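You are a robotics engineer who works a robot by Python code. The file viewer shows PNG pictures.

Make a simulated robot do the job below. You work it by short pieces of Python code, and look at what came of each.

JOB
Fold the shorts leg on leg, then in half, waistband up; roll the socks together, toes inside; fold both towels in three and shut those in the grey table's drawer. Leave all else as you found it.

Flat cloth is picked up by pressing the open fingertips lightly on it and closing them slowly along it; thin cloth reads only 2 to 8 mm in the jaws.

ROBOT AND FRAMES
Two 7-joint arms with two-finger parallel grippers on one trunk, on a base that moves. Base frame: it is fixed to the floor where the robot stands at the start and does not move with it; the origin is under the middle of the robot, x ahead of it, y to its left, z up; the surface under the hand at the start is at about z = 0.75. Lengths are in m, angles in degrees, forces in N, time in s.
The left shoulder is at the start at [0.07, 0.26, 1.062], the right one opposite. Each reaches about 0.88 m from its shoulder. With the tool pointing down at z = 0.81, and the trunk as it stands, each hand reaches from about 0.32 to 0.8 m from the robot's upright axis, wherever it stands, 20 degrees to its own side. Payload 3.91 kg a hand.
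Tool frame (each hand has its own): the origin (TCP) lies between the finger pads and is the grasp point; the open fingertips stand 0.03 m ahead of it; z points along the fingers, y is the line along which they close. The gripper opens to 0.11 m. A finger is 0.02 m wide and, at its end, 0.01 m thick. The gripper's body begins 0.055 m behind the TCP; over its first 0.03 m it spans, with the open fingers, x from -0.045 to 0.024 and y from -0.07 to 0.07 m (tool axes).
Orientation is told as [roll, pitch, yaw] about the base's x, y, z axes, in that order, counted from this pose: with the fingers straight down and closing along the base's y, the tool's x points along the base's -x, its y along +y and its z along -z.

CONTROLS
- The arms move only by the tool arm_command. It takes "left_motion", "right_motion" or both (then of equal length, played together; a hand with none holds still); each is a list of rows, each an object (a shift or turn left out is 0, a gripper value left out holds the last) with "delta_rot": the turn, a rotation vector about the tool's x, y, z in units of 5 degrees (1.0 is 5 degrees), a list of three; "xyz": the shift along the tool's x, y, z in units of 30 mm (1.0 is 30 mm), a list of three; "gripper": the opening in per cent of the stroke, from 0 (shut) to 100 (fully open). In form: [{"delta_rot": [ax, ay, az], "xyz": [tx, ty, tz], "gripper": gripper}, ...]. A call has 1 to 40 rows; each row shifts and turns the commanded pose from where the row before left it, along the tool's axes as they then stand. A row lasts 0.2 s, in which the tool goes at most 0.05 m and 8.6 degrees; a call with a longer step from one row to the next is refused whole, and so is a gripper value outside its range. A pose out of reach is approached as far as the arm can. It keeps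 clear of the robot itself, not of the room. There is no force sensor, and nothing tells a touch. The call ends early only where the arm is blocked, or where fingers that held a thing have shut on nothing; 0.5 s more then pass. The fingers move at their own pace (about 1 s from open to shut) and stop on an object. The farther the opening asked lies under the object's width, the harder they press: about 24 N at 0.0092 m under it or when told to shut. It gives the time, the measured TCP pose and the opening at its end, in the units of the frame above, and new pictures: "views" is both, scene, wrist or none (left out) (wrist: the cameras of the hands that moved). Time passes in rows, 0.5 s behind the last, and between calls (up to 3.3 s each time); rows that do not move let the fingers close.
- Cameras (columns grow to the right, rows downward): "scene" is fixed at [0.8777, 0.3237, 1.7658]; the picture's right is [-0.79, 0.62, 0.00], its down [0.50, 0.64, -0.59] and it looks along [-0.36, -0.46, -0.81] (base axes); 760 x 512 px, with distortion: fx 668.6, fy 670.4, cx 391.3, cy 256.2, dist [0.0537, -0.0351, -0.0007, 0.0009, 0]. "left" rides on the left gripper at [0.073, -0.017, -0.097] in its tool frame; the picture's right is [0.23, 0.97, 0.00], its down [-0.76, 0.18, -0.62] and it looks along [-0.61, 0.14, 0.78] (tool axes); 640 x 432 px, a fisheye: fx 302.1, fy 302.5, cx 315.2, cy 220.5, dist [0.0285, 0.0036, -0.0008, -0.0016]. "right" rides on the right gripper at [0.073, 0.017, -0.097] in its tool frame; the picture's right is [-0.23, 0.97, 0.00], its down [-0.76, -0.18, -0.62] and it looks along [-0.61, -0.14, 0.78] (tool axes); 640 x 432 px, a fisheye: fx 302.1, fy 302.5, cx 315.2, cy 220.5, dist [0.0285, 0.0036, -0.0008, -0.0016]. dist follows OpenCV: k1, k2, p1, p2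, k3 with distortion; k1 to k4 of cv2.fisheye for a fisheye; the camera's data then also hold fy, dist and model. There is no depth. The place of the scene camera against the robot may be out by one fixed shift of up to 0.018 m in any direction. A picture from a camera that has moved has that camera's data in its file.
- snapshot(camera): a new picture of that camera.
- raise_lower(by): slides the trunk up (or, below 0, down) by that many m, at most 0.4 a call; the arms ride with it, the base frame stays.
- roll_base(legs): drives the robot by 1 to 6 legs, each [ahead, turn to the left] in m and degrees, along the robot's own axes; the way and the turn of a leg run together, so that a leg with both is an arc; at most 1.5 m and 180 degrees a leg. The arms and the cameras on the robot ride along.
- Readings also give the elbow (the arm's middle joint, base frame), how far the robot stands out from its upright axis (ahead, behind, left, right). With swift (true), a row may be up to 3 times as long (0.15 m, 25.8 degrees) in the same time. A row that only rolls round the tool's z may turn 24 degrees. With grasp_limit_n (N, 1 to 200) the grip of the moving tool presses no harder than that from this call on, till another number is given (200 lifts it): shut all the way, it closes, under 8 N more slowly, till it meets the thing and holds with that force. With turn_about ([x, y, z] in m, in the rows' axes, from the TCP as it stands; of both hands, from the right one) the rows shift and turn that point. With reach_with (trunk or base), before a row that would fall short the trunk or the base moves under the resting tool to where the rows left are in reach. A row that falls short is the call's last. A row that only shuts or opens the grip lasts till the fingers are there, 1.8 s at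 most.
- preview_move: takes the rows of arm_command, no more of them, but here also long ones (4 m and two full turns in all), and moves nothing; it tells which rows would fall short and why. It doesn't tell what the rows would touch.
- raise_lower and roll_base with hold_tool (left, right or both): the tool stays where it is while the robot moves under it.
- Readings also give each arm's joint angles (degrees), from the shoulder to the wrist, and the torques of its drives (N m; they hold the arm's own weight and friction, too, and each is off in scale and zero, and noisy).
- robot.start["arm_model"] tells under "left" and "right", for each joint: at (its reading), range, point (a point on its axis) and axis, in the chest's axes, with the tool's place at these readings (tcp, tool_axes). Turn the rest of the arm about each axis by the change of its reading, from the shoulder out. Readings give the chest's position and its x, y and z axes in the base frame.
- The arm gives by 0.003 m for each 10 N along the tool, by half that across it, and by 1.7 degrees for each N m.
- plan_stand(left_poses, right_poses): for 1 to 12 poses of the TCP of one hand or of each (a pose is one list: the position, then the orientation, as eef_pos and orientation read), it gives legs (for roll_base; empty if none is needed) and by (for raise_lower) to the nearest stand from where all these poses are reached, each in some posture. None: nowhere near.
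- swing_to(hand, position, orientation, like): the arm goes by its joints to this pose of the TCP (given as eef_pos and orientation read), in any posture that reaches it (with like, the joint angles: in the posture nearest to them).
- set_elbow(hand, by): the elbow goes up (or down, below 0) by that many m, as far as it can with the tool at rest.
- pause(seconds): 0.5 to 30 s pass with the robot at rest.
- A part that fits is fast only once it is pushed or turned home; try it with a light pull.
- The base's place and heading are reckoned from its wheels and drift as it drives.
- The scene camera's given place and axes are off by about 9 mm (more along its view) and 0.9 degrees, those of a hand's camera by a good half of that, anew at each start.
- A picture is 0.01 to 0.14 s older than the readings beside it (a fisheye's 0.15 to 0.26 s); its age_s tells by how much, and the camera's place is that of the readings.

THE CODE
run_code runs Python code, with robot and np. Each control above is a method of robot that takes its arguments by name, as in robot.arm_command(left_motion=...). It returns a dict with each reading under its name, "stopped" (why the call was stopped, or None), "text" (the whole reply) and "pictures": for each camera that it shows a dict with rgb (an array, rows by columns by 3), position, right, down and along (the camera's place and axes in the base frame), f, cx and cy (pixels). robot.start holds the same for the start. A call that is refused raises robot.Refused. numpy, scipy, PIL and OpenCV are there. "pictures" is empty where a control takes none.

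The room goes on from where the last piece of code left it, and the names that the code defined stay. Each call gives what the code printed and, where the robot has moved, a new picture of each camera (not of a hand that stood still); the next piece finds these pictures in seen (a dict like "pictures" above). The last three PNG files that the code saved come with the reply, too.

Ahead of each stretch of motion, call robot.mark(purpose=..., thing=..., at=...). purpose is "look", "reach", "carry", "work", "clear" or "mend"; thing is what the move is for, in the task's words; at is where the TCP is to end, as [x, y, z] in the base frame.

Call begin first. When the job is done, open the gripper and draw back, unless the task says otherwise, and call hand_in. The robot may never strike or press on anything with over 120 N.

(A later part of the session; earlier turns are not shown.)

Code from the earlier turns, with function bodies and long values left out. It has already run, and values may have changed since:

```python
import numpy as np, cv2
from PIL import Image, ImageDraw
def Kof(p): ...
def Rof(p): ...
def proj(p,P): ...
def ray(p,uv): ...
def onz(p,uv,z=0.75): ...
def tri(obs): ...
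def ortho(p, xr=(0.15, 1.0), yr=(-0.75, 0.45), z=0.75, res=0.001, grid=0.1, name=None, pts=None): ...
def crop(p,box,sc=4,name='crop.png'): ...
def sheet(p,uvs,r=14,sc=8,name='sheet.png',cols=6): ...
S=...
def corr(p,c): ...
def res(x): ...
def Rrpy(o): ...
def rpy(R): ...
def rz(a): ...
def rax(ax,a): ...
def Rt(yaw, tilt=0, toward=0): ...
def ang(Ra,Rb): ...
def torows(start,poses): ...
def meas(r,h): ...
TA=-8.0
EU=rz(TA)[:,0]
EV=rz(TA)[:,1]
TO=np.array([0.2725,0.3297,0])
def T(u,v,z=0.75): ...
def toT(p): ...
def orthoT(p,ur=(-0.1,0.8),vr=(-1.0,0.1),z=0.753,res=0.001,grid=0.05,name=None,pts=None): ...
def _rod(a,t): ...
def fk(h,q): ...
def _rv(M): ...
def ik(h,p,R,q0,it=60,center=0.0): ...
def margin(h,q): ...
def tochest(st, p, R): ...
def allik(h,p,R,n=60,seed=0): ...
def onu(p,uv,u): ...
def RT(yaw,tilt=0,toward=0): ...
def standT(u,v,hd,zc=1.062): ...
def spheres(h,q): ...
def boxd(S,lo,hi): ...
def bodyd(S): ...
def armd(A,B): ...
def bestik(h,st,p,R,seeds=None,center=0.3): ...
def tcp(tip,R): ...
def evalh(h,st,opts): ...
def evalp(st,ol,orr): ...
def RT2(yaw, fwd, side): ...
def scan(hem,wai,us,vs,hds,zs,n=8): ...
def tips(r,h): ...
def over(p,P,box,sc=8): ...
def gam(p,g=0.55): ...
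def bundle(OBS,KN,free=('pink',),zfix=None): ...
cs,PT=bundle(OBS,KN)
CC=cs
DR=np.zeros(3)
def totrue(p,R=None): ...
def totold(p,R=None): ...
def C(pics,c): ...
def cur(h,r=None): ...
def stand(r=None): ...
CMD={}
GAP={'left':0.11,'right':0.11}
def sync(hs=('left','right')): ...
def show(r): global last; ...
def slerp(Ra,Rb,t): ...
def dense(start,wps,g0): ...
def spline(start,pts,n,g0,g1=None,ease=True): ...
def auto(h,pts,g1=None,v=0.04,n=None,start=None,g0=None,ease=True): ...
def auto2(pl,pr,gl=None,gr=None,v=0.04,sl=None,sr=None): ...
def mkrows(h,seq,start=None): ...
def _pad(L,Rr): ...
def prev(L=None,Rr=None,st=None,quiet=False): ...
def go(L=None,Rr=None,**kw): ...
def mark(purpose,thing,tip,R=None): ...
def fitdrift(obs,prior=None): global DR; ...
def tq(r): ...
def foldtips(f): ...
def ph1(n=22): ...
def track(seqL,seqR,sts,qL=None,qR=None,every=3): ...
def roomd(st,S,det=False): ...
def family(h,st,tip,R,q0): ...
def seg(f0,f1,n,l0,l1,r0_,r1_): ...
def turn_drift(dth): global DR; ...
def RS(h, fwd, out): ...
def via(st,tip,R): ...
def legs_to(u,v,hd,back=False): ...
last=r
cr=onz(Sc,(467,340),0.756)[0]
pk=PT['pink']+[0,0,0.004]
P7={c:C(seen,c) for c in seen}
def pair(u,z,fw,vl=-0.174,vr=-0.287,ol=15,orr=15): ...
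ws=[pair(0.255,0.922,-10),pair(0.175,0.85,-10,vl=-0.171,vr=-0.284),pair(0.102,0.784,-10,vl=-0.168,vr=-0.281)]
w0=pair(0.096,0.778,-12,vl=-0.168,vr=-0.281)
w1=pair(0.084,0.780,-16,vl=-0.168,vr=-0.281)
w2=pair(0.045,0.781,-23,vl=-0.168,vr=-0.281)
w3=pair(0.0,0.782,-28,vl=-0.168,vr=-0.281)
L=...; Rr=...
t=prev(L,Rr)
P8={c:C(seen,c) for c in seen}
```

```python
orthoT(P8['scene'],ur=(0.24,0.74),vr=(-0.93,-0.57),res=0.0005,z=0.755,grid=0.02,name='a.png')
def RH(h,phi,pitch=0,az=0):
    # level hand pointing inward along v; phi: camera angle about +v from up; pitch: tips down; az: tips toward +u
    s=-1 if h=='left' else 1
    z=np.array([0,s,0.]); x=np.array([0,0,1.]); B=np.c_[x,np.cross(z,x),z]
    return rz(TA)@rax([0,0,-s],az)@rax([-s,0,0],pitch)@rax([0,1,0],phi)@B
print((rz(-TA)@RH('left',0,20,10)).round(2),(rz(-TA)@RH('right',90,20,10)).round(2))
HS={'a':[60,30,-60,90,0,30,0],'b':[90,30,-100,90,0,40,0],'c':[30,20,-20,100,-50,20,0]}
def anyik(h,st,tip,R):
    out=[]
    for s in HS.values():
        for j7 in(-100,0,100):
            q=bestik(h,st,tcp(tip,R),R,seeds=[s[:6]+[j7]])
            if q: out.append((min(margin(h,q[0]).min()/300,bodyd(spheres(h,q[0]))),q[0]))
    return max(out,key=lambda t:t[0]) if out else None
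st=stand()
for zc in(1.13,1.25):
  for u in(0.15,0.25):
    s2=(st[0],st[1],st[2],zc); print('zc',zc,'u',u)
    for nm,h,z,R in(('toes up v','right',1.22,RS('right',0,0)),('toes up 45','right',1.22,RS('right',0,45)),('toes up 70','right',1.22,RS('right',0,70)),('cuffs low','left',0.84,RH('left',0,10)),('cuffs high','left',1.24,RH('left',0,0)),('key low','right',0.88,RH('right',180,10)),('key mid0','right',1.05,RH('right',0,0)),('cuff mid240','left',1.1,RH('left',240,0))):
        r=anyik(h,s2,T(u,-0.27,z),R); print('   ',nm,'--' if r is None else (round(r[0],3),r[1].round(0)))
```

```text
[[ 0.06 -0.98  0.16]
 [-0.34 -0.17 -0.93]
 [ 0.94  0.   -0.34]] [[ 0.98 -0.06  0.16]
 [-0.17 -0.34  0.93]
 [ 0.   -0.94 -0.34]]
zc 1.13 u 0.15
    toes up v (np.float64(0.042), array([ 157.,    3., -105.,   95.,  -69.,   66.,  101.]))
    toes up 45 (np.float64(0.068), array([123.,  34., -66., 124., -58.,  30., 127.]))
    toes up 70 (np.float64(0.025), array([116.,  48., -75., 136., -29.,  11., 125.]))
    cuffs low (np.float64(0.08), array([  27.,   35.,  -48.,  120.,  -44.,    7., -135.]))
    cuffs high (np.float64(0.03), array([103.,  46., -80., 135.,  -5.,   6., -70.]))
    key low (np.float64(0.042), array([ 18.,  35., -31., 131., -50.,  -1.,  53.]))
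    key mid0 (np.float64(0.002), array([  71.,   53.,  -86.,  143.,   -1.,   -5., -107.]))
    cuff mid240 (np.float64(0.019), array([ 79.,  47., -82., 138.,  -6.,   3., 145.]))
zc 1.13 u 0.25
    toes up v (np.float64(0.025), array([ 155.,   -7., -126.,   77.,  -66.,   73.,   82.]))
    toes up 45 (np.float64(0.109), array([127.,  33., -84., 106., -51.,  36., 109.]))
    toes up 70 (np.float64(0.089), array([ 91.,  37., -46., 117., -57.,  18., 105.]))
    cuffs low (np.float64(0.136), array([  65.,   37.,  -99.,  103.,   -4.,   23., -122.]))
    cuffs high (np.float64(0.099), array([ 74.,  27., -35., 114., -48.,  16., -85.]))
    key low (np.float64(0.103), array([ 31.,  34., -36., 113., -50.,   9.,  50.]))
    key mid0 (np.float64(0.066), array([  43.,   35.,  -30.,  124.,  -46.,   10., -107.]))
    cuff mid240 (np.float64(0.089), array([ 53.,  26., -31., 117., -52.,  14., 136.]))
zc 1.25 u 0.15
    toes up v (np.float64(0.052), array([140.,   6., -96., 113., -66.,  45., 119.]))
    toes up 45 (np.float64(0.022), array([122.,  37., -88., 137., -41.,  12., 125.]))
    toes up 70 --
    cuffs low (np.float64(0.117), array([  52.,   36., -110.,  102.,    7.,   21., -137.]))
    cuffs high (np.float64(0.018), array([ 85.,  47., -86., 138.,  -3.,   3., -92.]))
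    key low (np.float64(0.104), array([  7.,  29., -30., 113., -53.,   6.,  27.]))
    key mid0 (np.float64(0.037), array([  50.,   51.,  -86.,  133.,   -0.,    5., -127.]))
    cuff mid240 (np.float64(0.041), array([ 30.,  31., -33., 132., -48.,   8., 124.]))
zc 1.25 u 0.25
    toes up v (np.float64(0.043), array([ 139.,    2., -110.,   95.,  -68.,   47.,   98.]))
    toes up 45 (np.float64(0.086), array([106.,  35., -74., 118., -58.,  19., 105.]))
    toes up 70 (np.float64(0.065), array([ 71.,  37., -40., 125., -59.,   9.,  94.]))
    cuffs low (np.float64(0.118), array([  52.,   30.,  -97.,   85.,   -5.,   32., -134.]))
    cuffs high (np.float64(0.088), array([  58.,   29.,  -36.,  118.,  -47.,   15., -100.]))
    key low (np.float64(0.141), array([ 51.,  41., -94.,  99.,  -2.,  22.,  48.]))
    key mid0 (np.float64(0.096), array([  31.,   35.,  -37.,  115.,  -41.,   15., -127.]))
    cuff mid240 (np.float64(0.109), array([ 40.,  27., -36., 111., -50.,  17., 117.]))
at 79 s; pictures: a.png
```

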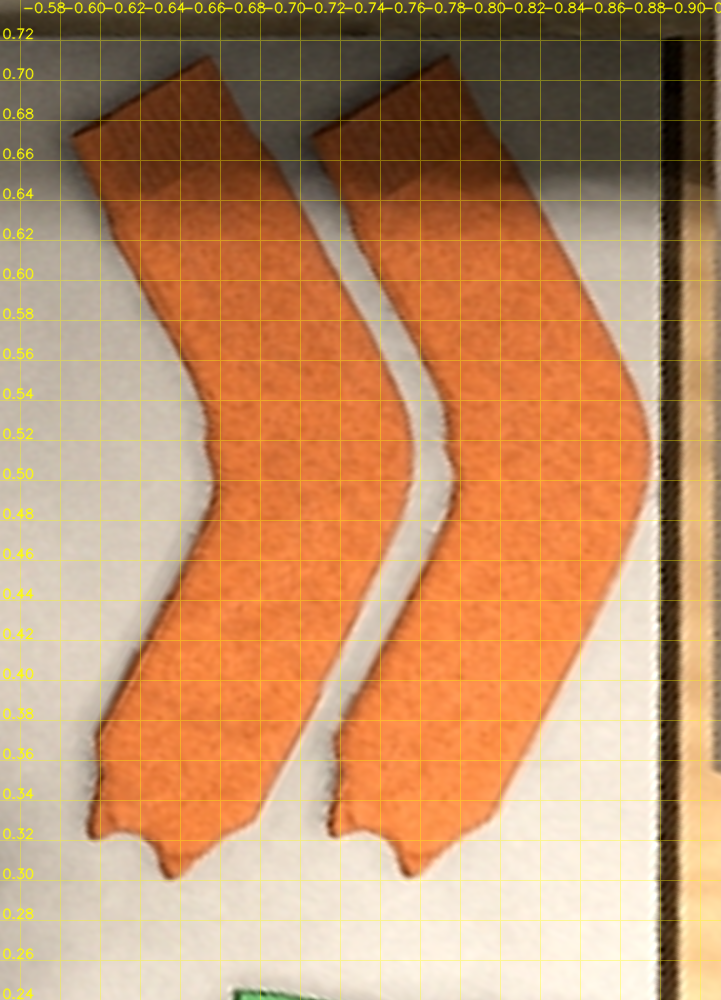

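```python
FD=rz(TA-27.5)[:,0]
tA=T(0.311,-0.636,0); tB=T(0.311,-0.756,0)
RSk=RT(242.5)
gB=tB+0.0275*FD+[0,0,0.768]
L,Rr=auto2([(T(0.06,-0.14,0.85),RH('left',165,72)),(T(0.17,-0.11,0.91),RH('left',85,45)),(T(0.25,-0.12,0.90),RH('left',0,8))],
           [(T(0.07,-0.33,0.85),RT2(100,-10,-8)),(T(0.22,-0.55,0.88),RT(170)),(gB+[0,0,0.045],RT(232)),(gB,RSk)],0.09,0.055,v=0.045)
print(len(L)); t=prev(L,Rr); track(L,Rr,[stand()]*len(L),every=5)
if 'short' not in t:
    mark('reach','socks',gB,RSk); r=go(L,Rr,views='both'); pc=r['pictures']
    orthoT(gam(C(pc,'right'),0.6),ur=(0.26,0.42),vr=(-0.86,-0.60),res=0.0003,z=0.755,grid=0.02,name='a.png',pts=[toT(tA),toT(tB),toT(gB)])
```

```text
38
preview: left hand would fall short: row 5, 6, 7, 8, 9, 10 (row 5: joint 4 at its end (1 is at the shoulder); short by 0.007 m and 3.0 degrees; another posture of the arm reaches the last pose; with reach_with the robot looks for a place from which the rows are in reach)
0 hd 4 e 0.000 0.000 [  84.   24. -105.  139.  -59.    2.  109.] [  82.   12. -103.  134.  -58.   -2.  125.] arms 0.077 body 0.048 0.040 room 0.112 0.113
5 hd 4 e 0.010 0.000 [ 119.    7. -147.  144.  -14.   -8.   97.] [  97.   11. -104.  139.  -57.    1.  125.] arms 0.099 body 0.055 0.053 room 0.156 0.127
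10 hd 4 e 0.037 0.000 [ 124.   16. -147.  144.  -15.  -11.   73.] [ 107.   16. -107.  141.  -60.    4.  106.] arms 0.142 body 0.094 0.084 room 0.186 0.141
15 hd 4 e 0.010 0.000 [ 127.   36. -147.  144.  -14.   -7.   25.] [ 112.   30. -112.  139.  -66.    9.   61.] arms 0.249 body 0.138 0.125 room 0.211 0.172
20 hd 4 e 0.000 0.000 [ 85.  59. -87. 132. -47.  12. -24.] [ 116.   47. -117.  132.  -73.    8.    4.] arms 0.372 body 0.178 0.157 room 0.205 0.164
25 hd 4 e 0.000 0.000 [ 66.  63. -75. 126. -36.  15. -70.] [ 113.   59. -120.  107.  -77.    8.  -62.] arms 0.518 body 0.184 0.178 room 0.171 0.108
30 hd 4 e 0.000 0.000 [  56.   60.  -69.  116.  -29.   26. -102.] [ 105.   60. -118.   88.  -76.    8. -103.] arms 0.562 body 0.180 0.180 room 0.139 0.070
35 hd 4 e 0.000 0.000 [  55.   57.  -71.  108.  -26.   37. -121.] [  98.   60. -115.   84.  -73.    6. -120.] arms 0.559 body 0.174 0.180 room 0.117 0.075
37 hd 4 e 0.000 0.000 [  57.   55.  -75.  105.  -24.   40. -126.] [  94.   60. -113.   83.  -71.    4. -125.] arms 0.557 body 0.171 0.179 room 0.109 0.085
at 79 s; pictures: scene
```

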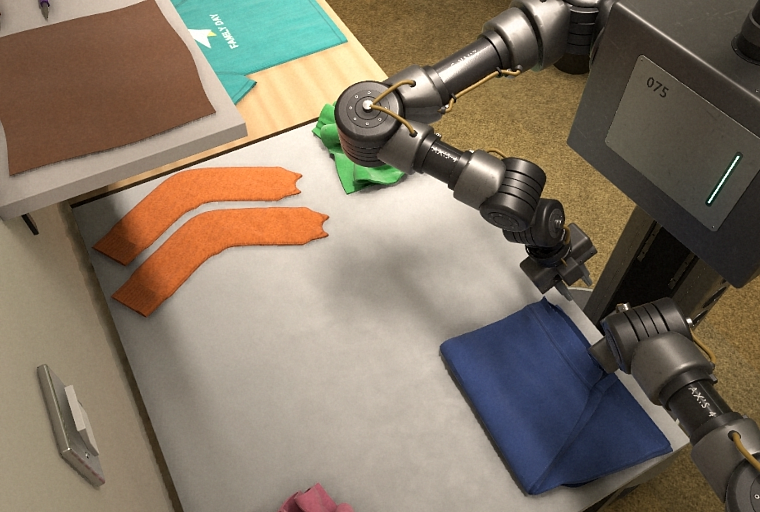

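```python
from scipy.interpolate import PchipInterpolator
def prof(n):
    w=np.minimum(1,np.minimum(np.arange(1,n+1),np.arange(n,0,-1))/2.4); return np.cumsum(w)/w.sum()
def spline(start,pts,n,g0,g1=None,ease=True):
    P=np.array([start[0]]+[np.asarray(a[0],float) for a in pts]); Rs=[start[1]]
    for a in pts: Rs.append(Rs[-1] if a[1] is None else a[1])
    d=np.array([max(np.linalg.norm(P[i+1]-P[i]),np.linalg.norm(tcp(P[i+1],Rs[i+1])-tcp(P[i],Rs[i])),ang(Rs[i],Rs[i+1])*0.042/8.4,1e-4) for i in range(len(P)-1)])
    s=np.r_[0,np.cumsum(d)]/d.sum()
    f=PchipInterpolator(s,P) if len(P)>2 else (lambda t:P[0]+(P[1]-P[0])*t)
    out=[]; g1=g0 if g1 is None else g1
    for i,t in enumerate(prof(n) if ease else np.arange(1,n+1)/n):
        k=min(np.searchsorted(s,t,side='right')-1,len(d)-1)
        out.append((np.array(f(min(t,1))),slerp(Rs[k],Rs[k+1],(t-s[k])/(s[k+1]-s[k])),g0+(g1-g0)*min(1,(i+1)/n*1.4)))
    return out
L,Rr=auto2([(T(0.06,-0.165,0.84),RS('left',-22,15)@rz(8)),(T(0.20,-0.13,0.90),RH('left',100,52)),(T(0.25,-0.12,0.90),RH('left',0,8))],
           [(T(0.07,-0.33,0.85),RT2(100,-10,-8)),(T(0.22,-0.55,0.88),RT(170)),(gB+[0,0,0.045],RT(236)),(gB,RSk)],0.09,0.055,v=0.047)
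print(len(L)); t=prev(L,Rr)
if 'short' not in t:
    mark('reach','socks',gB,RSk); r=go(L,Rr,views='both'); pc=r['pictures']
    orthoT(gam(C(pc,'right'),0.6),ur=(0.26,0.42),vr=(-0.86,-0.60),res=0.0003,z=0.755,grid=0.02,name='a.png',pts=[toT(tA),toT(tB),toT(gB)])
```

```text
27
preview: every row is in reach
t 85.0 stopped None | standT [-0.207 -0.283  1.131] 4.3
  left tip [ 0.249 -0.12   0.9  ] err [-1.  -0.4 -0.3] 0.1 rpyT [-1. 82. 89.] gap 0.0889 q [69, 57, -95, 105, -9, 42, -121]
  right tip [ 0.335 -0.768  0.768] err [-0.9  0.8  0.4] 0.1 rpyT [   0.   -0. -117.] gap 0.0548 q [102, 58, -126, 86, -65, 8, -120]
at 85 s; pictures: scene, right, left, a.png
```

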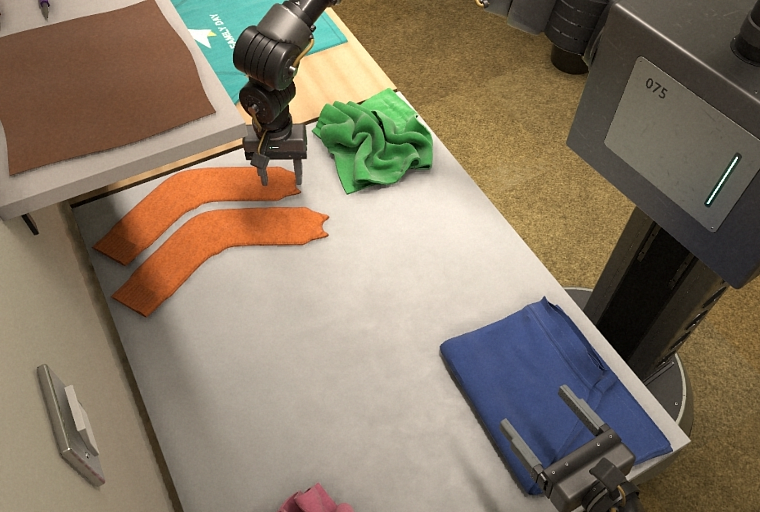

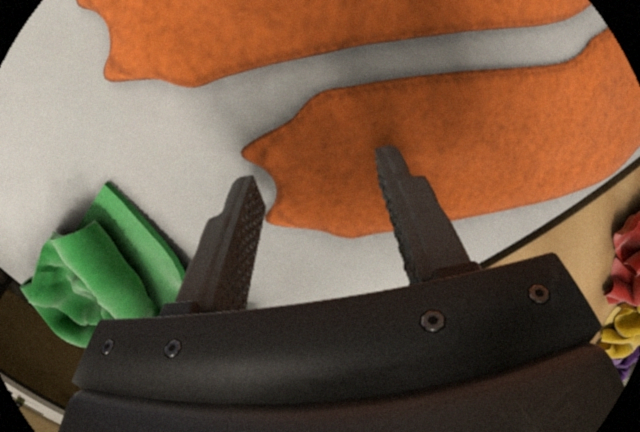

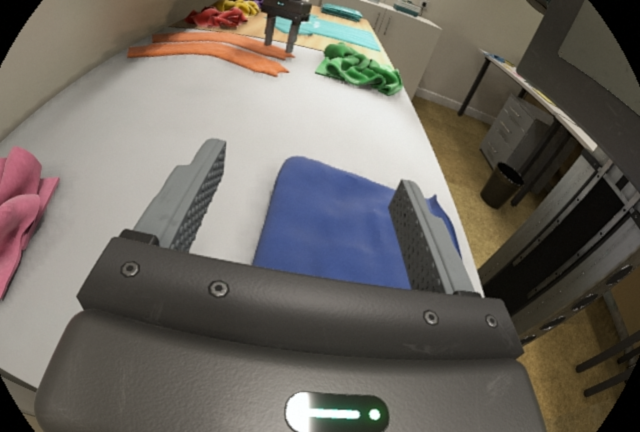

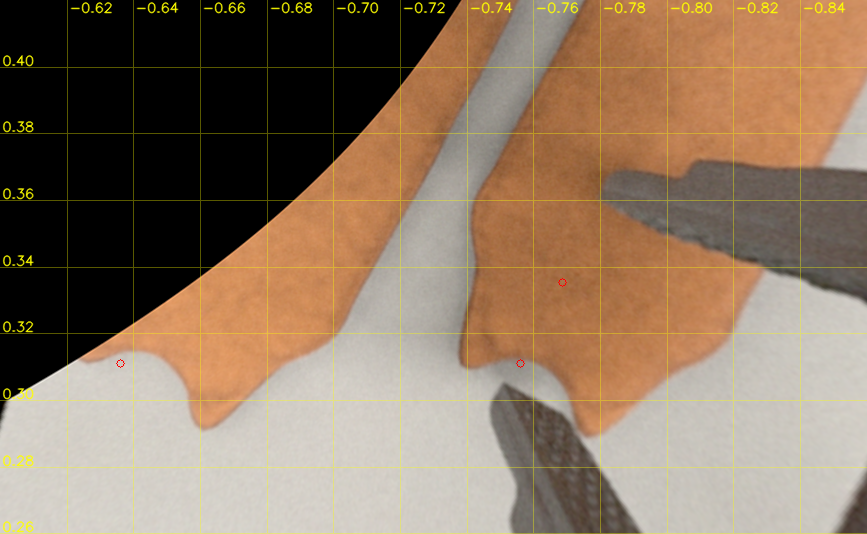

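```python
Sc=C(seen,'scene')
for n in('tA1','tA2','tB1','tB2'): PT[n]=onz(Sc,S[n],0.754)[0]
PT['green']=onz(Sc,S['green'],0.756)[0]
def untrue(p,c):
    q=dict(p); q['position']=totold(p['position'])
    for k in('right','down','along'): q[k]=rz(-DR[2])@p[k]
    return corr(q,np.r_[-CC[c][:3],-CC[c][3:]])
fitdrift([('right',seen['right'],np.array([PT[n] for n in('tA2','tB1','tB2','green')]),[(104,76),(241,153),(266,221),(109,181)]),
          ('right',untrue(P7['right'],'right'),np.array([pk,cr]),[(226,180),(560,34)]),('left',untrue(P7['left'],'left'),np.array([pk]),[(410,165)])])
sync(); show(last)
Rc=C(seen,'right'); sp=onz(Rc,[(241,153),(266,221),(104,76)],0.755); print(toT(sp))
tB=(sp[0]+sp[1])/2; tB[2]=0; tA=tB+(sp[2]-sp[1])*[1,1,0]
gB=tB+0.0295*FD+[0,0,0.7515]
r=go(None,dense(CMD['right'],[(gB+[0,0,0.008],RSk,None,2),(gB,RSk,None,2)],GAP['right']))
e=cur('right')[0][2]-gB[2]
if 0.0005<e<0.004:
    mark('work','socks',gB+0.022*FD,RSk)
    r=go(None,dense(CMD['right'],[(gB+0.022*FD+[0,0,0.001],None,0,8),(None,None,0,1)],GAP['right']))
```

```text
DR [ 0.005 -0.001  0.062] res [-3.9 -1.5  0.3 -0.1  1.5 -1.7 -5.8  6.1 -1.9 -1.   1.9 -0.3 -2.6  2.9]
t 85.0 stopped None | standT [-0.204 -0.291  1.131] 5.4
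  left tip [ 0.249 -0.12   0.9  ] err [0. 0. 0.] 0.0 rpyT [-1. 82. 90.] gap 0.0889 q [69, 57, -95, 105, -9, 42, -121]
  right tip [ 0.346 -0.766  0.768] err [0. 0. 0.] 0.0 rpyT [   0.   -0. -116.] gap 0.0548 q [102, 58, -126, 86, -65, 8, -120]
[[ 0.322 -0.737  0.755]
 [ 0.301 -0.775  0.755]
 [ 0.302 -0.659  0.755]]
t 86.2 stopped None | standT [-0.204 -0.291  1.131] 5.4
  left tip [ 0.249 -0.12   0.9  ] err [-0.2  0.2  0.1] 0.1 rpyT [-0. 82. 91.] gap 0.0889 q [69, 57, -95, 105, -9, 42, -121]
  right tip [ 0.338 -0.77   0.753] err [ 0.4 -0.3  1.1] 0.2 rpyT [   0.   -0. -117.] gap 0.0548 q [100, 59, -126, 87, -63, 6, -120]
t 88.1 stopped None | standT [-0.204 -0.291  1.131] 5.4
  left tip [ 0.249 -0.12   0.9  ] err [-0.   0.1 -0. ] 0.1 rpyT [-0. 82. 91.] gap 0.0889 q [69, 57, -95, 105, -9, 42, -121]
  right tip [ 0.357 -0.78   0.753] err [-0.2 -0.2  0.4] 0.1 rpyT [   0.    0. -117.] gap 0.0037 q [99, 57, -126, 80, -63, 9, -123]
at 88 s; pictures: scene, right
```

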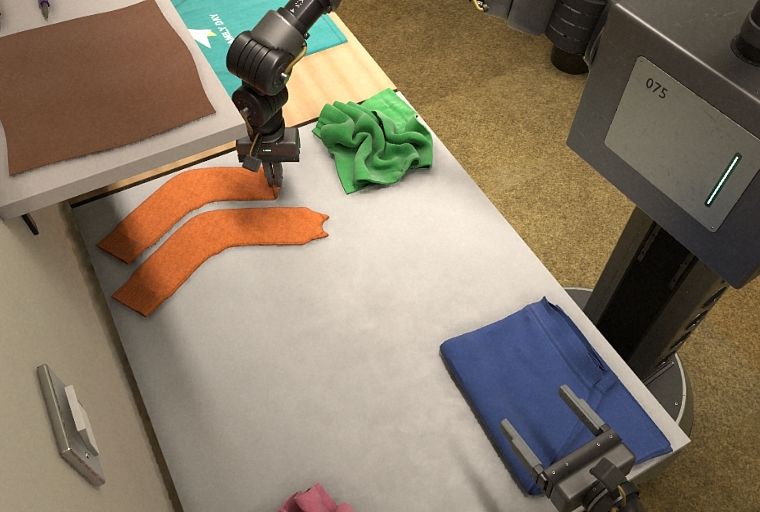

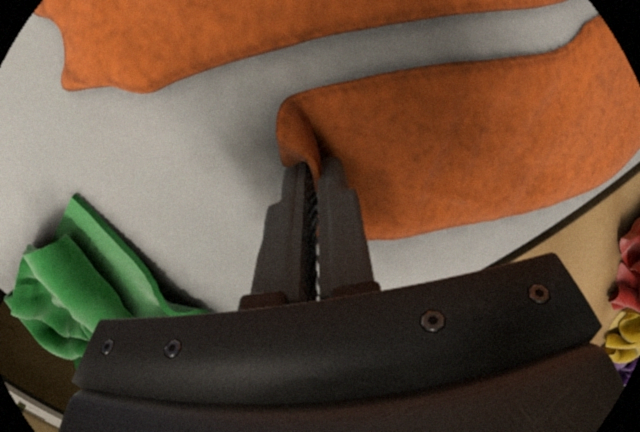

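```python
p0=CMD['right'][0]; pA=tA+0.052*FD
Rr=auto('right',[(p0+[0,0,0.06]+0.01*FD+0.015*EV,RSk),((p0+pA)/2*[1,1,0]+[0,0,0.85]+0.015*EV,RSk),(pA+[0,0,0.815]+0.012*EV-0.005*FD,RSk),(pA+[0,0,0.761],RSk)],v=0.03)
Rr+=dense(Rr[-1][:2],[(pA-0.029*FD+[0,0,0.763],None,0.064,5)],0)
t=prev(None,Rr)
if 'short' not in t:
    mark('carry','socks',*Rr[-1][:2]); r=go(None,Rr)
```

```text
preview: every row is in reach
t 91.9 stopped None | standT [-0.204 -0.291  1.131] 5.4
  left tip [ 0.249 -0.12   0.9  ] err [ 0.  -0.1 -0.1] 0.1 rpyT [-0. 82. 91.] gap 0.0889 q [69, 57, -95, 105, -9, 42, -121]
  right tip [ 0.333 -0.651  0.763] err [ 0.6 -0.7  0.3] 0.1 rpyT [   0.   -0. -118.] gap 0.064 q [99, 51, -120, 99, -66, 2, -99]
at 92 s; pictures: scene, right
```

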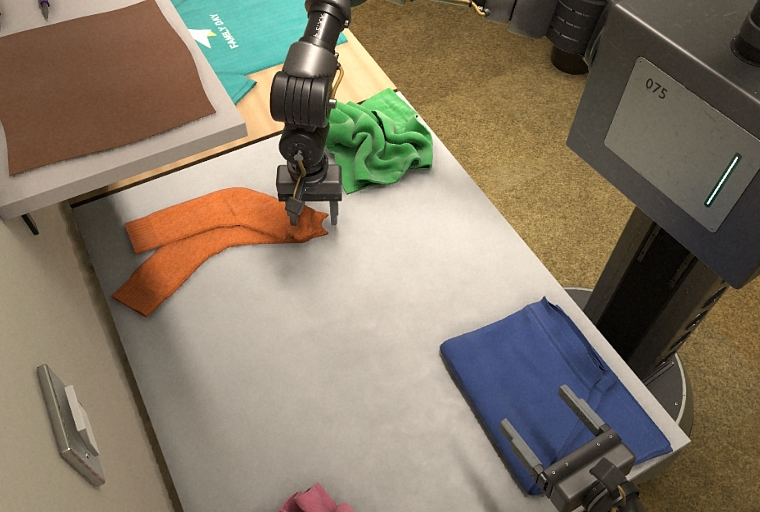

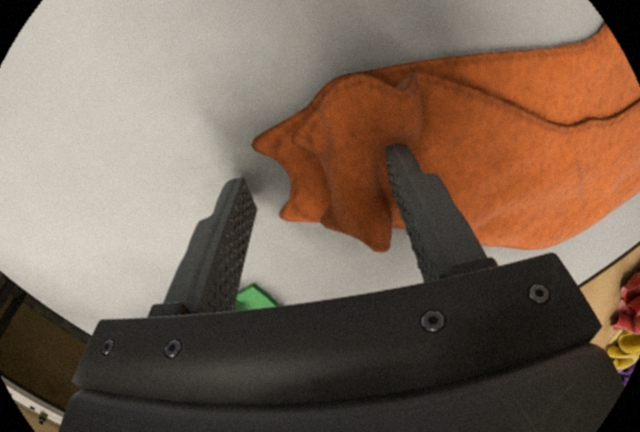

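```python
Rq=RT(242.5,2.5,-27.5)
g=tA+0.024*FD+[0,0,0.7525]
mark('work','socks',g+0.027*FD,Rq)
r=go(None,dense(CMD['right'],[(g,Rq,None,3),(g+0.027*FD+[0,0,0.001],None,0,9),(None,None,0,1)],GAP['right']))
crop(gam(r['pictures'].get('right',None) or robot.snapshot(camera='right')['pictures']['right'],0.7),(220,40,460,300),4,'a.png');
```

```text
t 94.8 stopped None | standT [-0.204 -0.291  1.131] 5.4
  left tip [ 0.249 -0.12   0.9  ] err [-0.4  0.1  0.1] 0.1 rpyT [-0. 82. 91.] gap 0.0889 q [69, 57, -95, 105, -9, 42, -121]
  right tip [ 0.358 -0.663  0.755] err [0.9 0.4 1.8] 0.3 rpyT [   3.    0. -118.] gap 0.004 q [97, 50, -120, 94, -64, 0, -103]
at 95 s; pictures: scene, right, a.png
```

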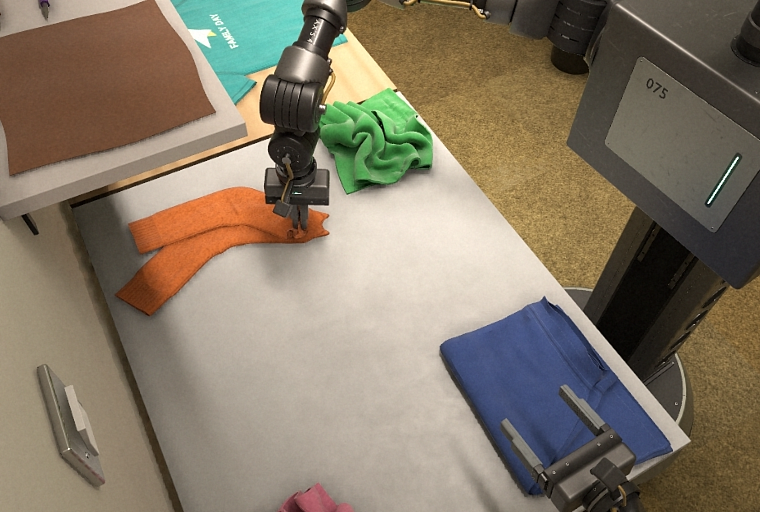

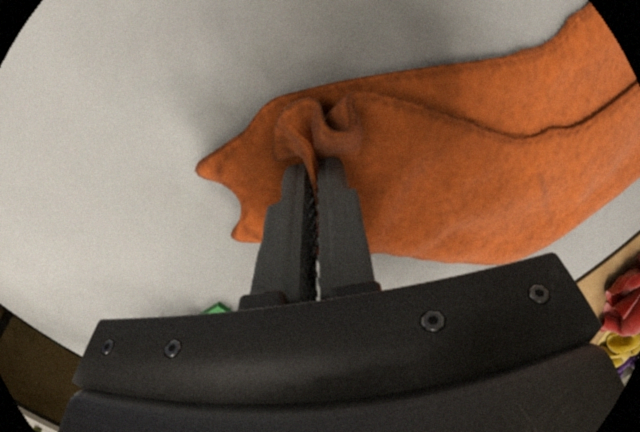

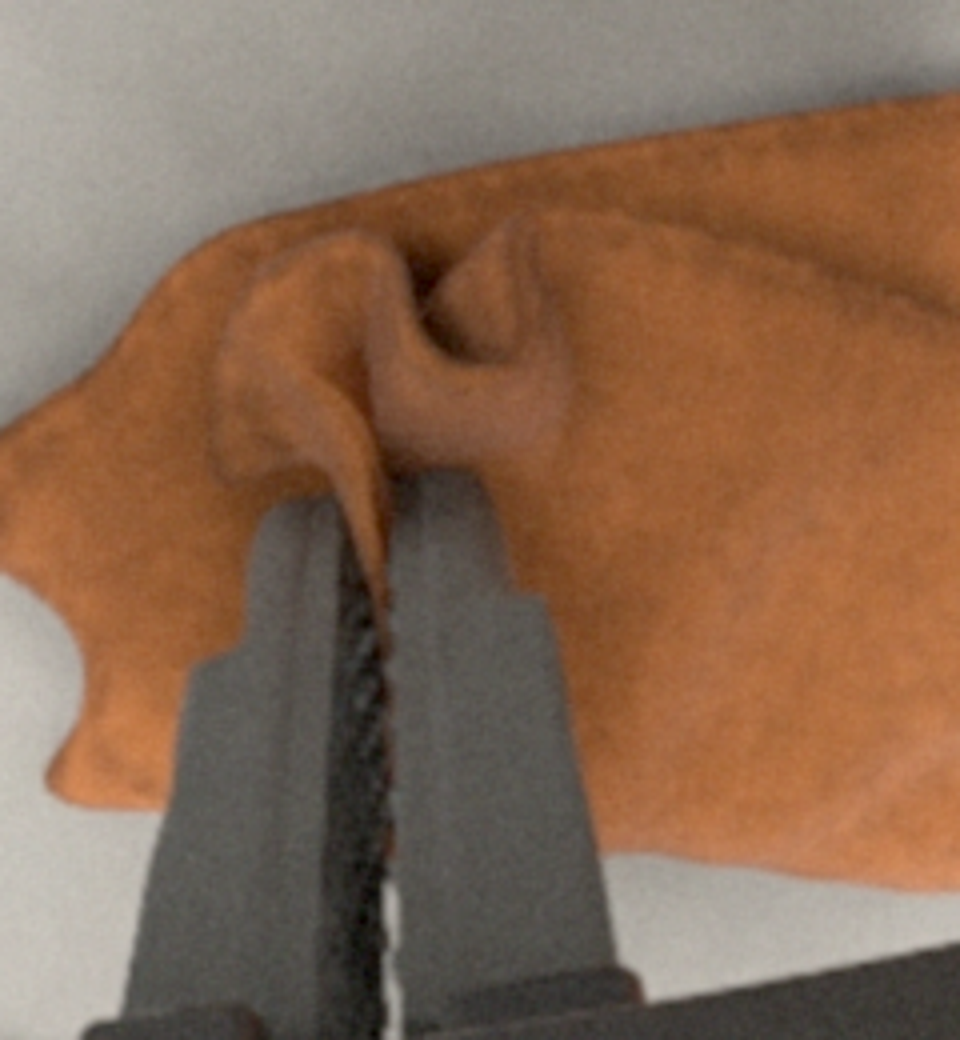

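```python
Rc=C(seen,'right'); sp=onz(Rc,[(196,168),(232,236),(240,205)],0.753); tA=(sp[0]+sp[1])/2*[1,1,0]
inner=cur('right')[0]*[1,1,0]+0.002*FD; s_in=(inner-tA)@FD; print('notch s',(sp[2]*[1,1,0]-tA)@FD,'inner s',s_in)
ZS=0.7511
def pinch_rows(inner,d,Rf,g0,step,n,press=0.0015,cap=11,slip=0.002):
    """outer finger slides on the table toward the inner one, which rests on a stack 'step' high. d: unit vector outer->inner; Rf(tilt)->R"""
    out=[]
    for i in range(n+1):
        g=g0*(1-i/n); th=min(cap,np.degrees(np.arcsin(min(1,step/max(g+0.006,1e-3)))))
        tip=inner-d*(max(g,0.006)/2+slip*i/n)+[0,0,ZS-press+(max(g,0.006)/2+0.004)*np.sin(np.radians(th))+0.0012*(i/n)**3]
        out.append((tip,Rf(th),g))
    return out
g0=s_in+0.002
rows=pinch_rows(inner,FD,lambda th:RT(242.5,th,-27.5),g0,0.0055,9)
op=dense(CMD['right'],[(rows[0][0]+[0,0,0.006],rows[0][1],g0,4),(rows[0][0],rows[0][1],g0,2)],0)
mark('mend','socks',*rows[-1][:2])
r=go(None,op,views='wrist'); crop(gam(r['pictures']['right'],0.7),(180,40,460,300),4,'a.png')
e=cur('right')[0][2]-CMD['right'][0][2]
if e>0.0006:
    r=go(None,rows[1:]+[rows[-1]],views='wrist'); crop(gam(r['pictures']['right'],0.7),(180,40,460,300),4,'b.png')
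```

```text
notch s 0.012298317099151114 inner s 0.05507603397744441
t 96.3 stopped None | standT [-0.204 -0.291  1.131] 5.4
  left tip [ 0.249 -0.12   0.9  ] err [-0.1 -0.   0.1] 0.1 rpyT [-0. 82. 91.] gap 0.0889 q [70, 57, -96, 106, -8, 42, -121]
  right tip [ 0.335 -0.651  0.754] err [ 0.6 -0.4  1.2] 0.2 rpyT [   5.    0. -118.] gap 0.0574 q [98, 51, -122, 103, -63, -5, -96]
t 99.0 stopped None | standT [-0.204 -0.291  1.131] 5.4
  left tip [ 0.249 -0.12   0.9  ] err [-0.3  0.3 -0. ] 0.1 rpyT [-0. 82. 91.] gap 0.0889 q [70, 57, -96, 105, -8, 42, -121]
  right tip [ 0.356 -0.661  0.754] err [0.6 0.5 1.9] 0.5 rpyT [  11.    0. -118.] gap 0.0053 q [98, 51, -122, 103, -62, -12, -96]
at 99 s; pictures: scene, right, a.png, b.png
```

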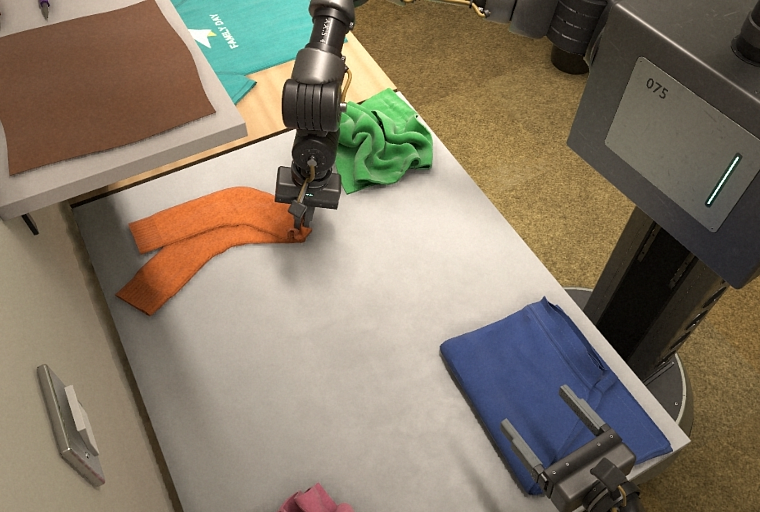

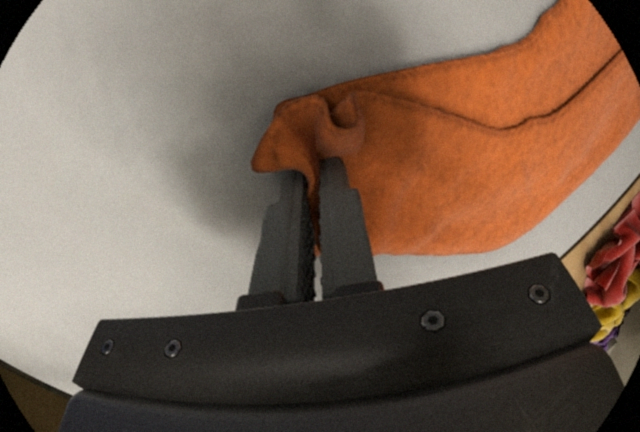

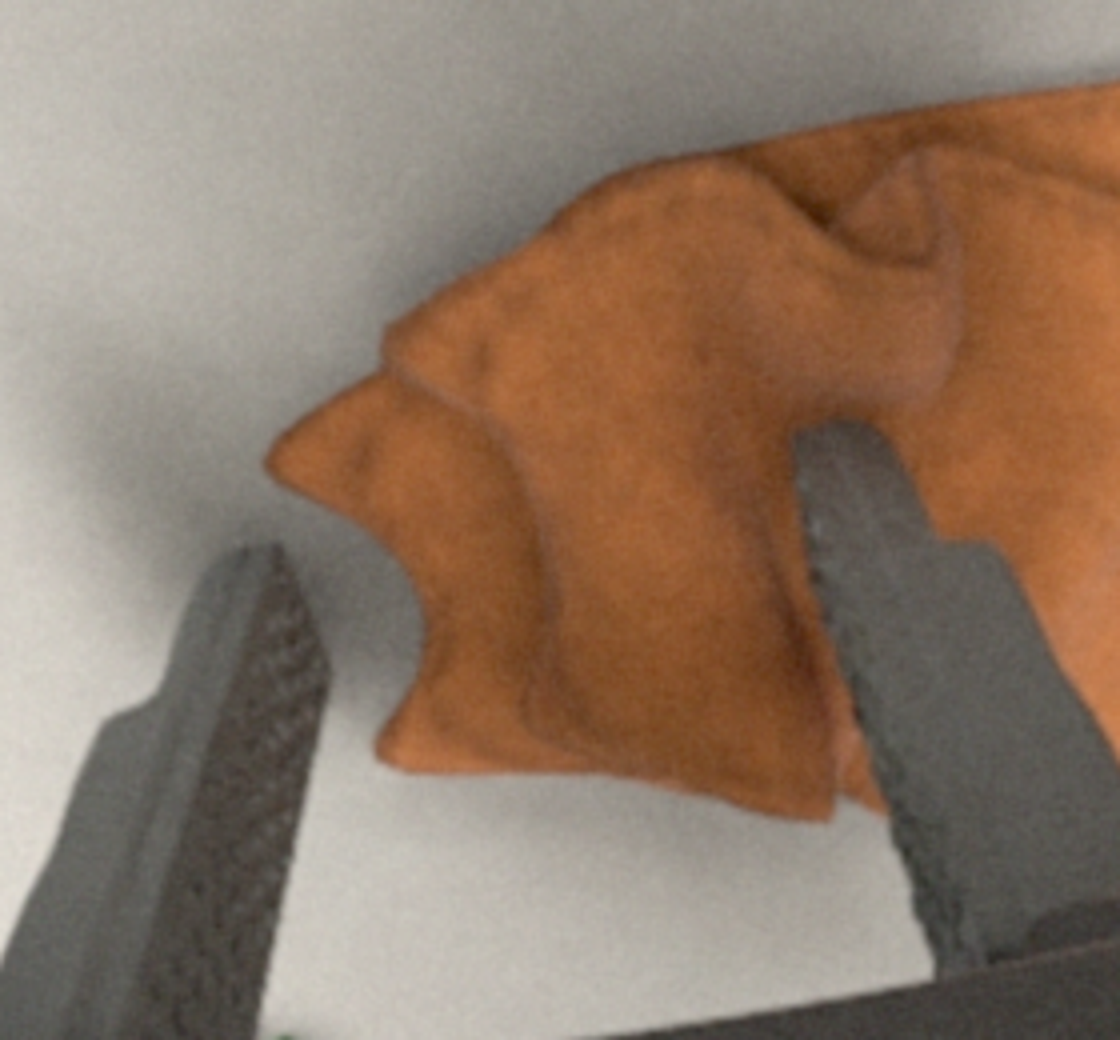

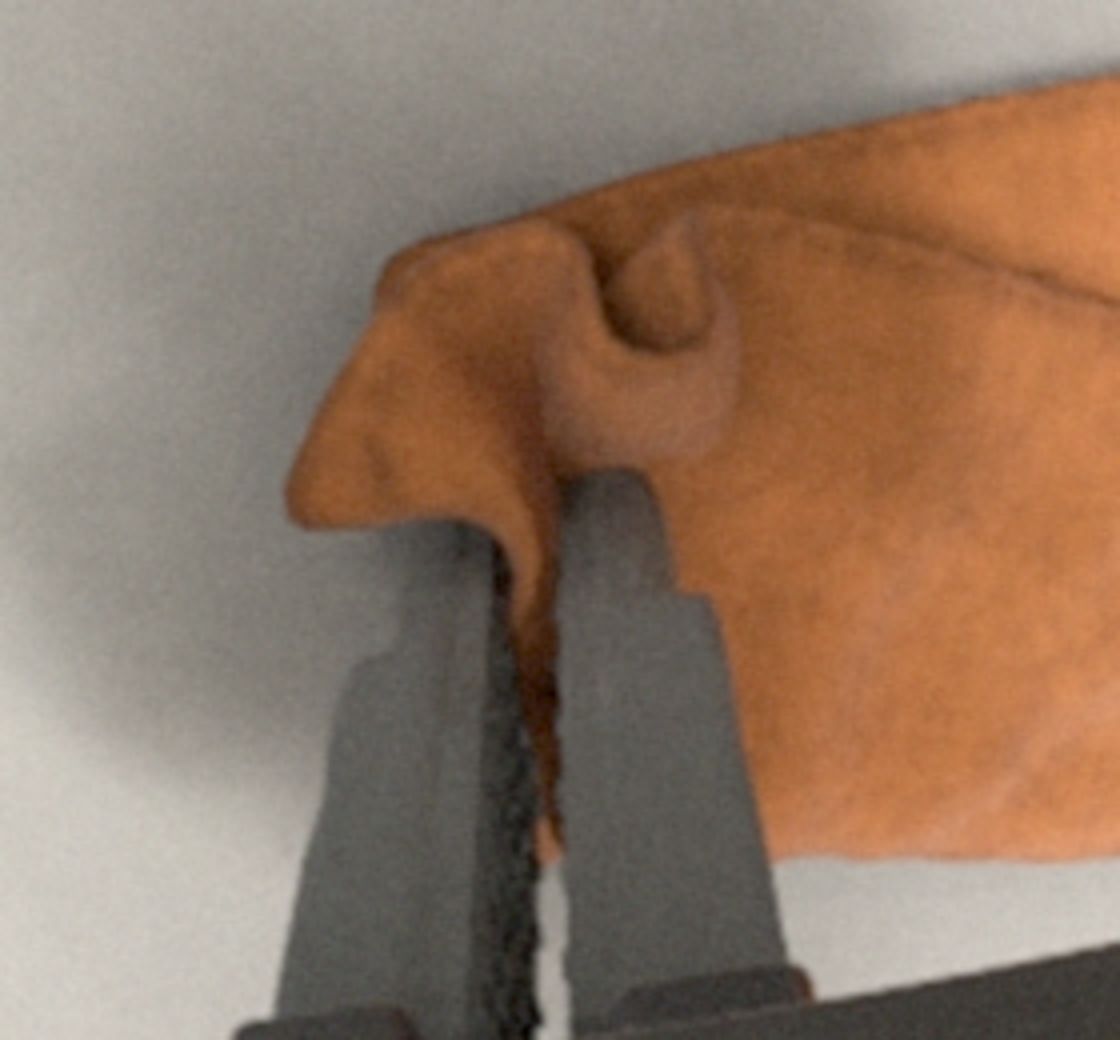

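```python
Rr=auto('right',[(T(0.355,-0.66,0.80),RT(238,8,-27.5)),(T(0.32,-0.60,0.94),RT(195)),(T(0.28,-0.46,1.10),RT2(140,0,-12)),(T(0.26,-0.35,1.215),RS('right',0,22))],v=0.04)
print(len(Rr)); t=prev(None,Rr); track(None,Rr,[stand()]*len(Rr),every=4)
if 'short' not in t:
    mark('carry','socks',*Rr[-1][:2]); r=go(None,Rr)
    Pc={c:robot.snapshot(camera=c)['pictures'][c] for c in('left','right','scene')}
    Image.fromarray(Pc['left']['rgb']).resize((1280,864),Image.BICUBIC).save('a.png')
```

```text
21
preview: every row is in reach
0 hd 5 e 0.000 0.000 [  70.   57.  -96.  105.   -8.   42. -121.] [  95.   53. -114.  102.  -69.  -10.  -98.] arms 0.463 body 0.174 0.168 room 0.111 0.095
4 hd 5 e 0.000 0.000 [  70.   57.  -96.  105.   -8.   42. -121.] [ 115.   49. -120.  106.  -76.    9.  -63.] arms 0.466 body 0.174 0.161 room 0.111 0.073
8 hd 5 e 0.000 0.000 [  70.   57.  -96.  105.   -8.   42. -121.] [ 129.   43. -121.  110.  -75.   27.  -23.] arms 0.432 body 0.174 0.149 room 0.111 0.034
12 hd 5 e 0.000 0.000 [  70.   57.  -96.  105.   -8.   42. -121.] [ 137.   38. -114.  111.  -72.   39.   21.] arms 0.405 body 0.174 0.134 room 0.111 0.064
16 hd 5 e 0.000 0.000 [  70.   57.  -96.  105.   -8.   42. -121.] [ 142.   31. -108.  104.  -69.   49.   61.] arms 0.389 body 0.174 0.118 room 0.111 0.109
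20 hd 5 e 0.000 0.000 [  70.   57.  -96.  105.   -8.   42. -121.] [ 144.   27. -103.   98.  -67.   52.   93.] arms 0.389 body 0.174 0.107 room 0.111 0.149
t 103.8 stopped None | standT [-0.204 -0.291  1.13 ] 5.4
  left tip [ 0.249 -0.12   0.9  ] err [ 0.1  0.  -0. ] 0.1 rpyT [-0. 82. 91.] gap 0.0889 q [70, 57, -96, 106, -8, 42, -121]
  right tip [ 0.261 -0.35   1.215] err [0.8 0.1 0.4] 0.2 rpyT [  0. -22.  90.] gap 0.0051 q [141, 26, -98, 97, -71, 51, 91]
at 104 s; pictures: scene, right, a.png
```

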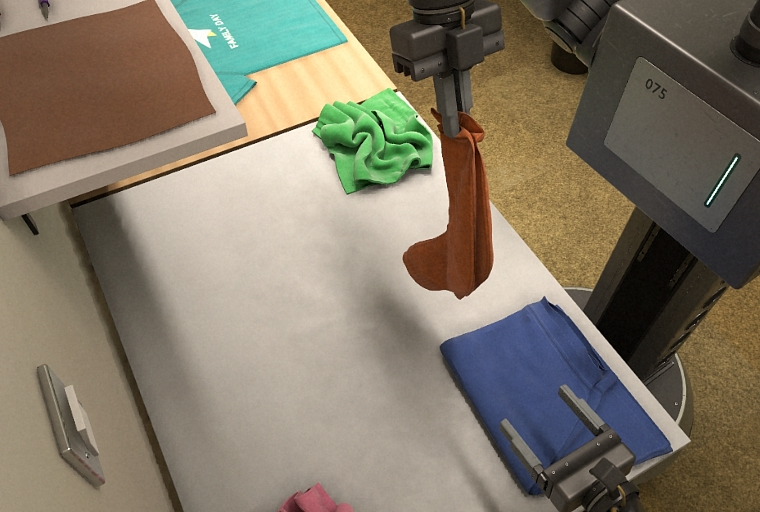

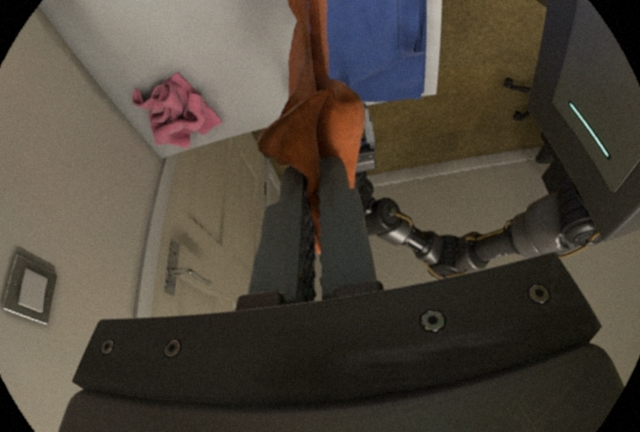

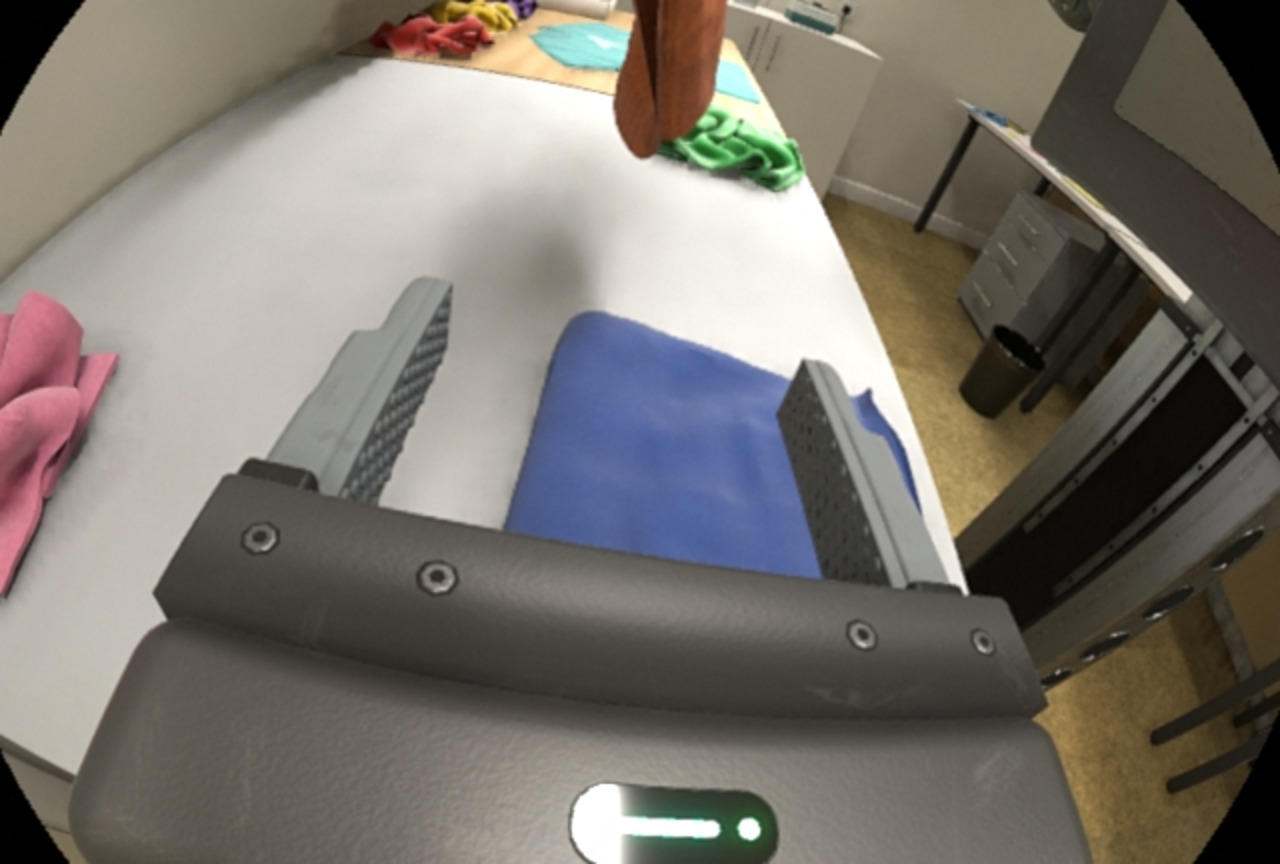

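```python
def snap(cs=('left','right','scene')):
    pc={c:robot.snapshot(camera=c)['pictures'][c] for c in cs}; return {c:C(pc,c) for c in pc}
def orthoV(p,u,vr,zr,res=0.0008,grid=0.05):
    # plane u=const seen from the robot: left=+v, up=+z
    vs=np.arange(vr[1],vr[0],-res); zs=np.arange(zr[1],zr[0],-res); V,Z=np.meshgrid(vs,zs)
    P=TO+u*EU+V.ravel()[:,None]*EV+Z.ravel()[:,None]*np.array([0,0,1.]); uv=proj(p,P).astype(np.float32)
    im=cv2.remap(p['rgb'],uv[:,0].reshape(V.shape),uv[:,1].reshape(V.shape),cv2.INTER_CUBIC); ov=im.copy()
    for z in np.arange(np.ceil(zr[0]/grid)*grid,zr[1],grid): r_=int((zr[1]-z)/res); cv2.line(ov,(0,r_),(9999,r_),(255,255,0),1); cv2.putText(ov,'%.2f'%z,(2,r_-2),0,0.45,(0,0,255),1)
    for v in np.arange(np.ceil(vr[0]/grid)*grid,vr[1],grid): c_=int((vr[1]-v)/res); cv2.line(ov,(c_,0),(c_,9999),(255,255,0),1); cv2.putText(ov,'%.2f'%v,(c_+2,12),0,0.45,(0,0,255),1)
    return cv2.addWeighted(im,0.4,ov,0.6,0)
Q=snap()
crop(gam(Q['scene'],0.7),(380,80,520,320),4.5,'a.png'); crop(gam(Q['left'],0.7),(270,0,410,110),7,'b.png')
Image.fromarray(orthoV(gam(Q['scene'],0.7),0.26,(-0.55,-0.22),(0.76,1.28),0.0006)).save('c.png')
```

```text
at 105 s; pictures: a.png, b.png, c.png
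```

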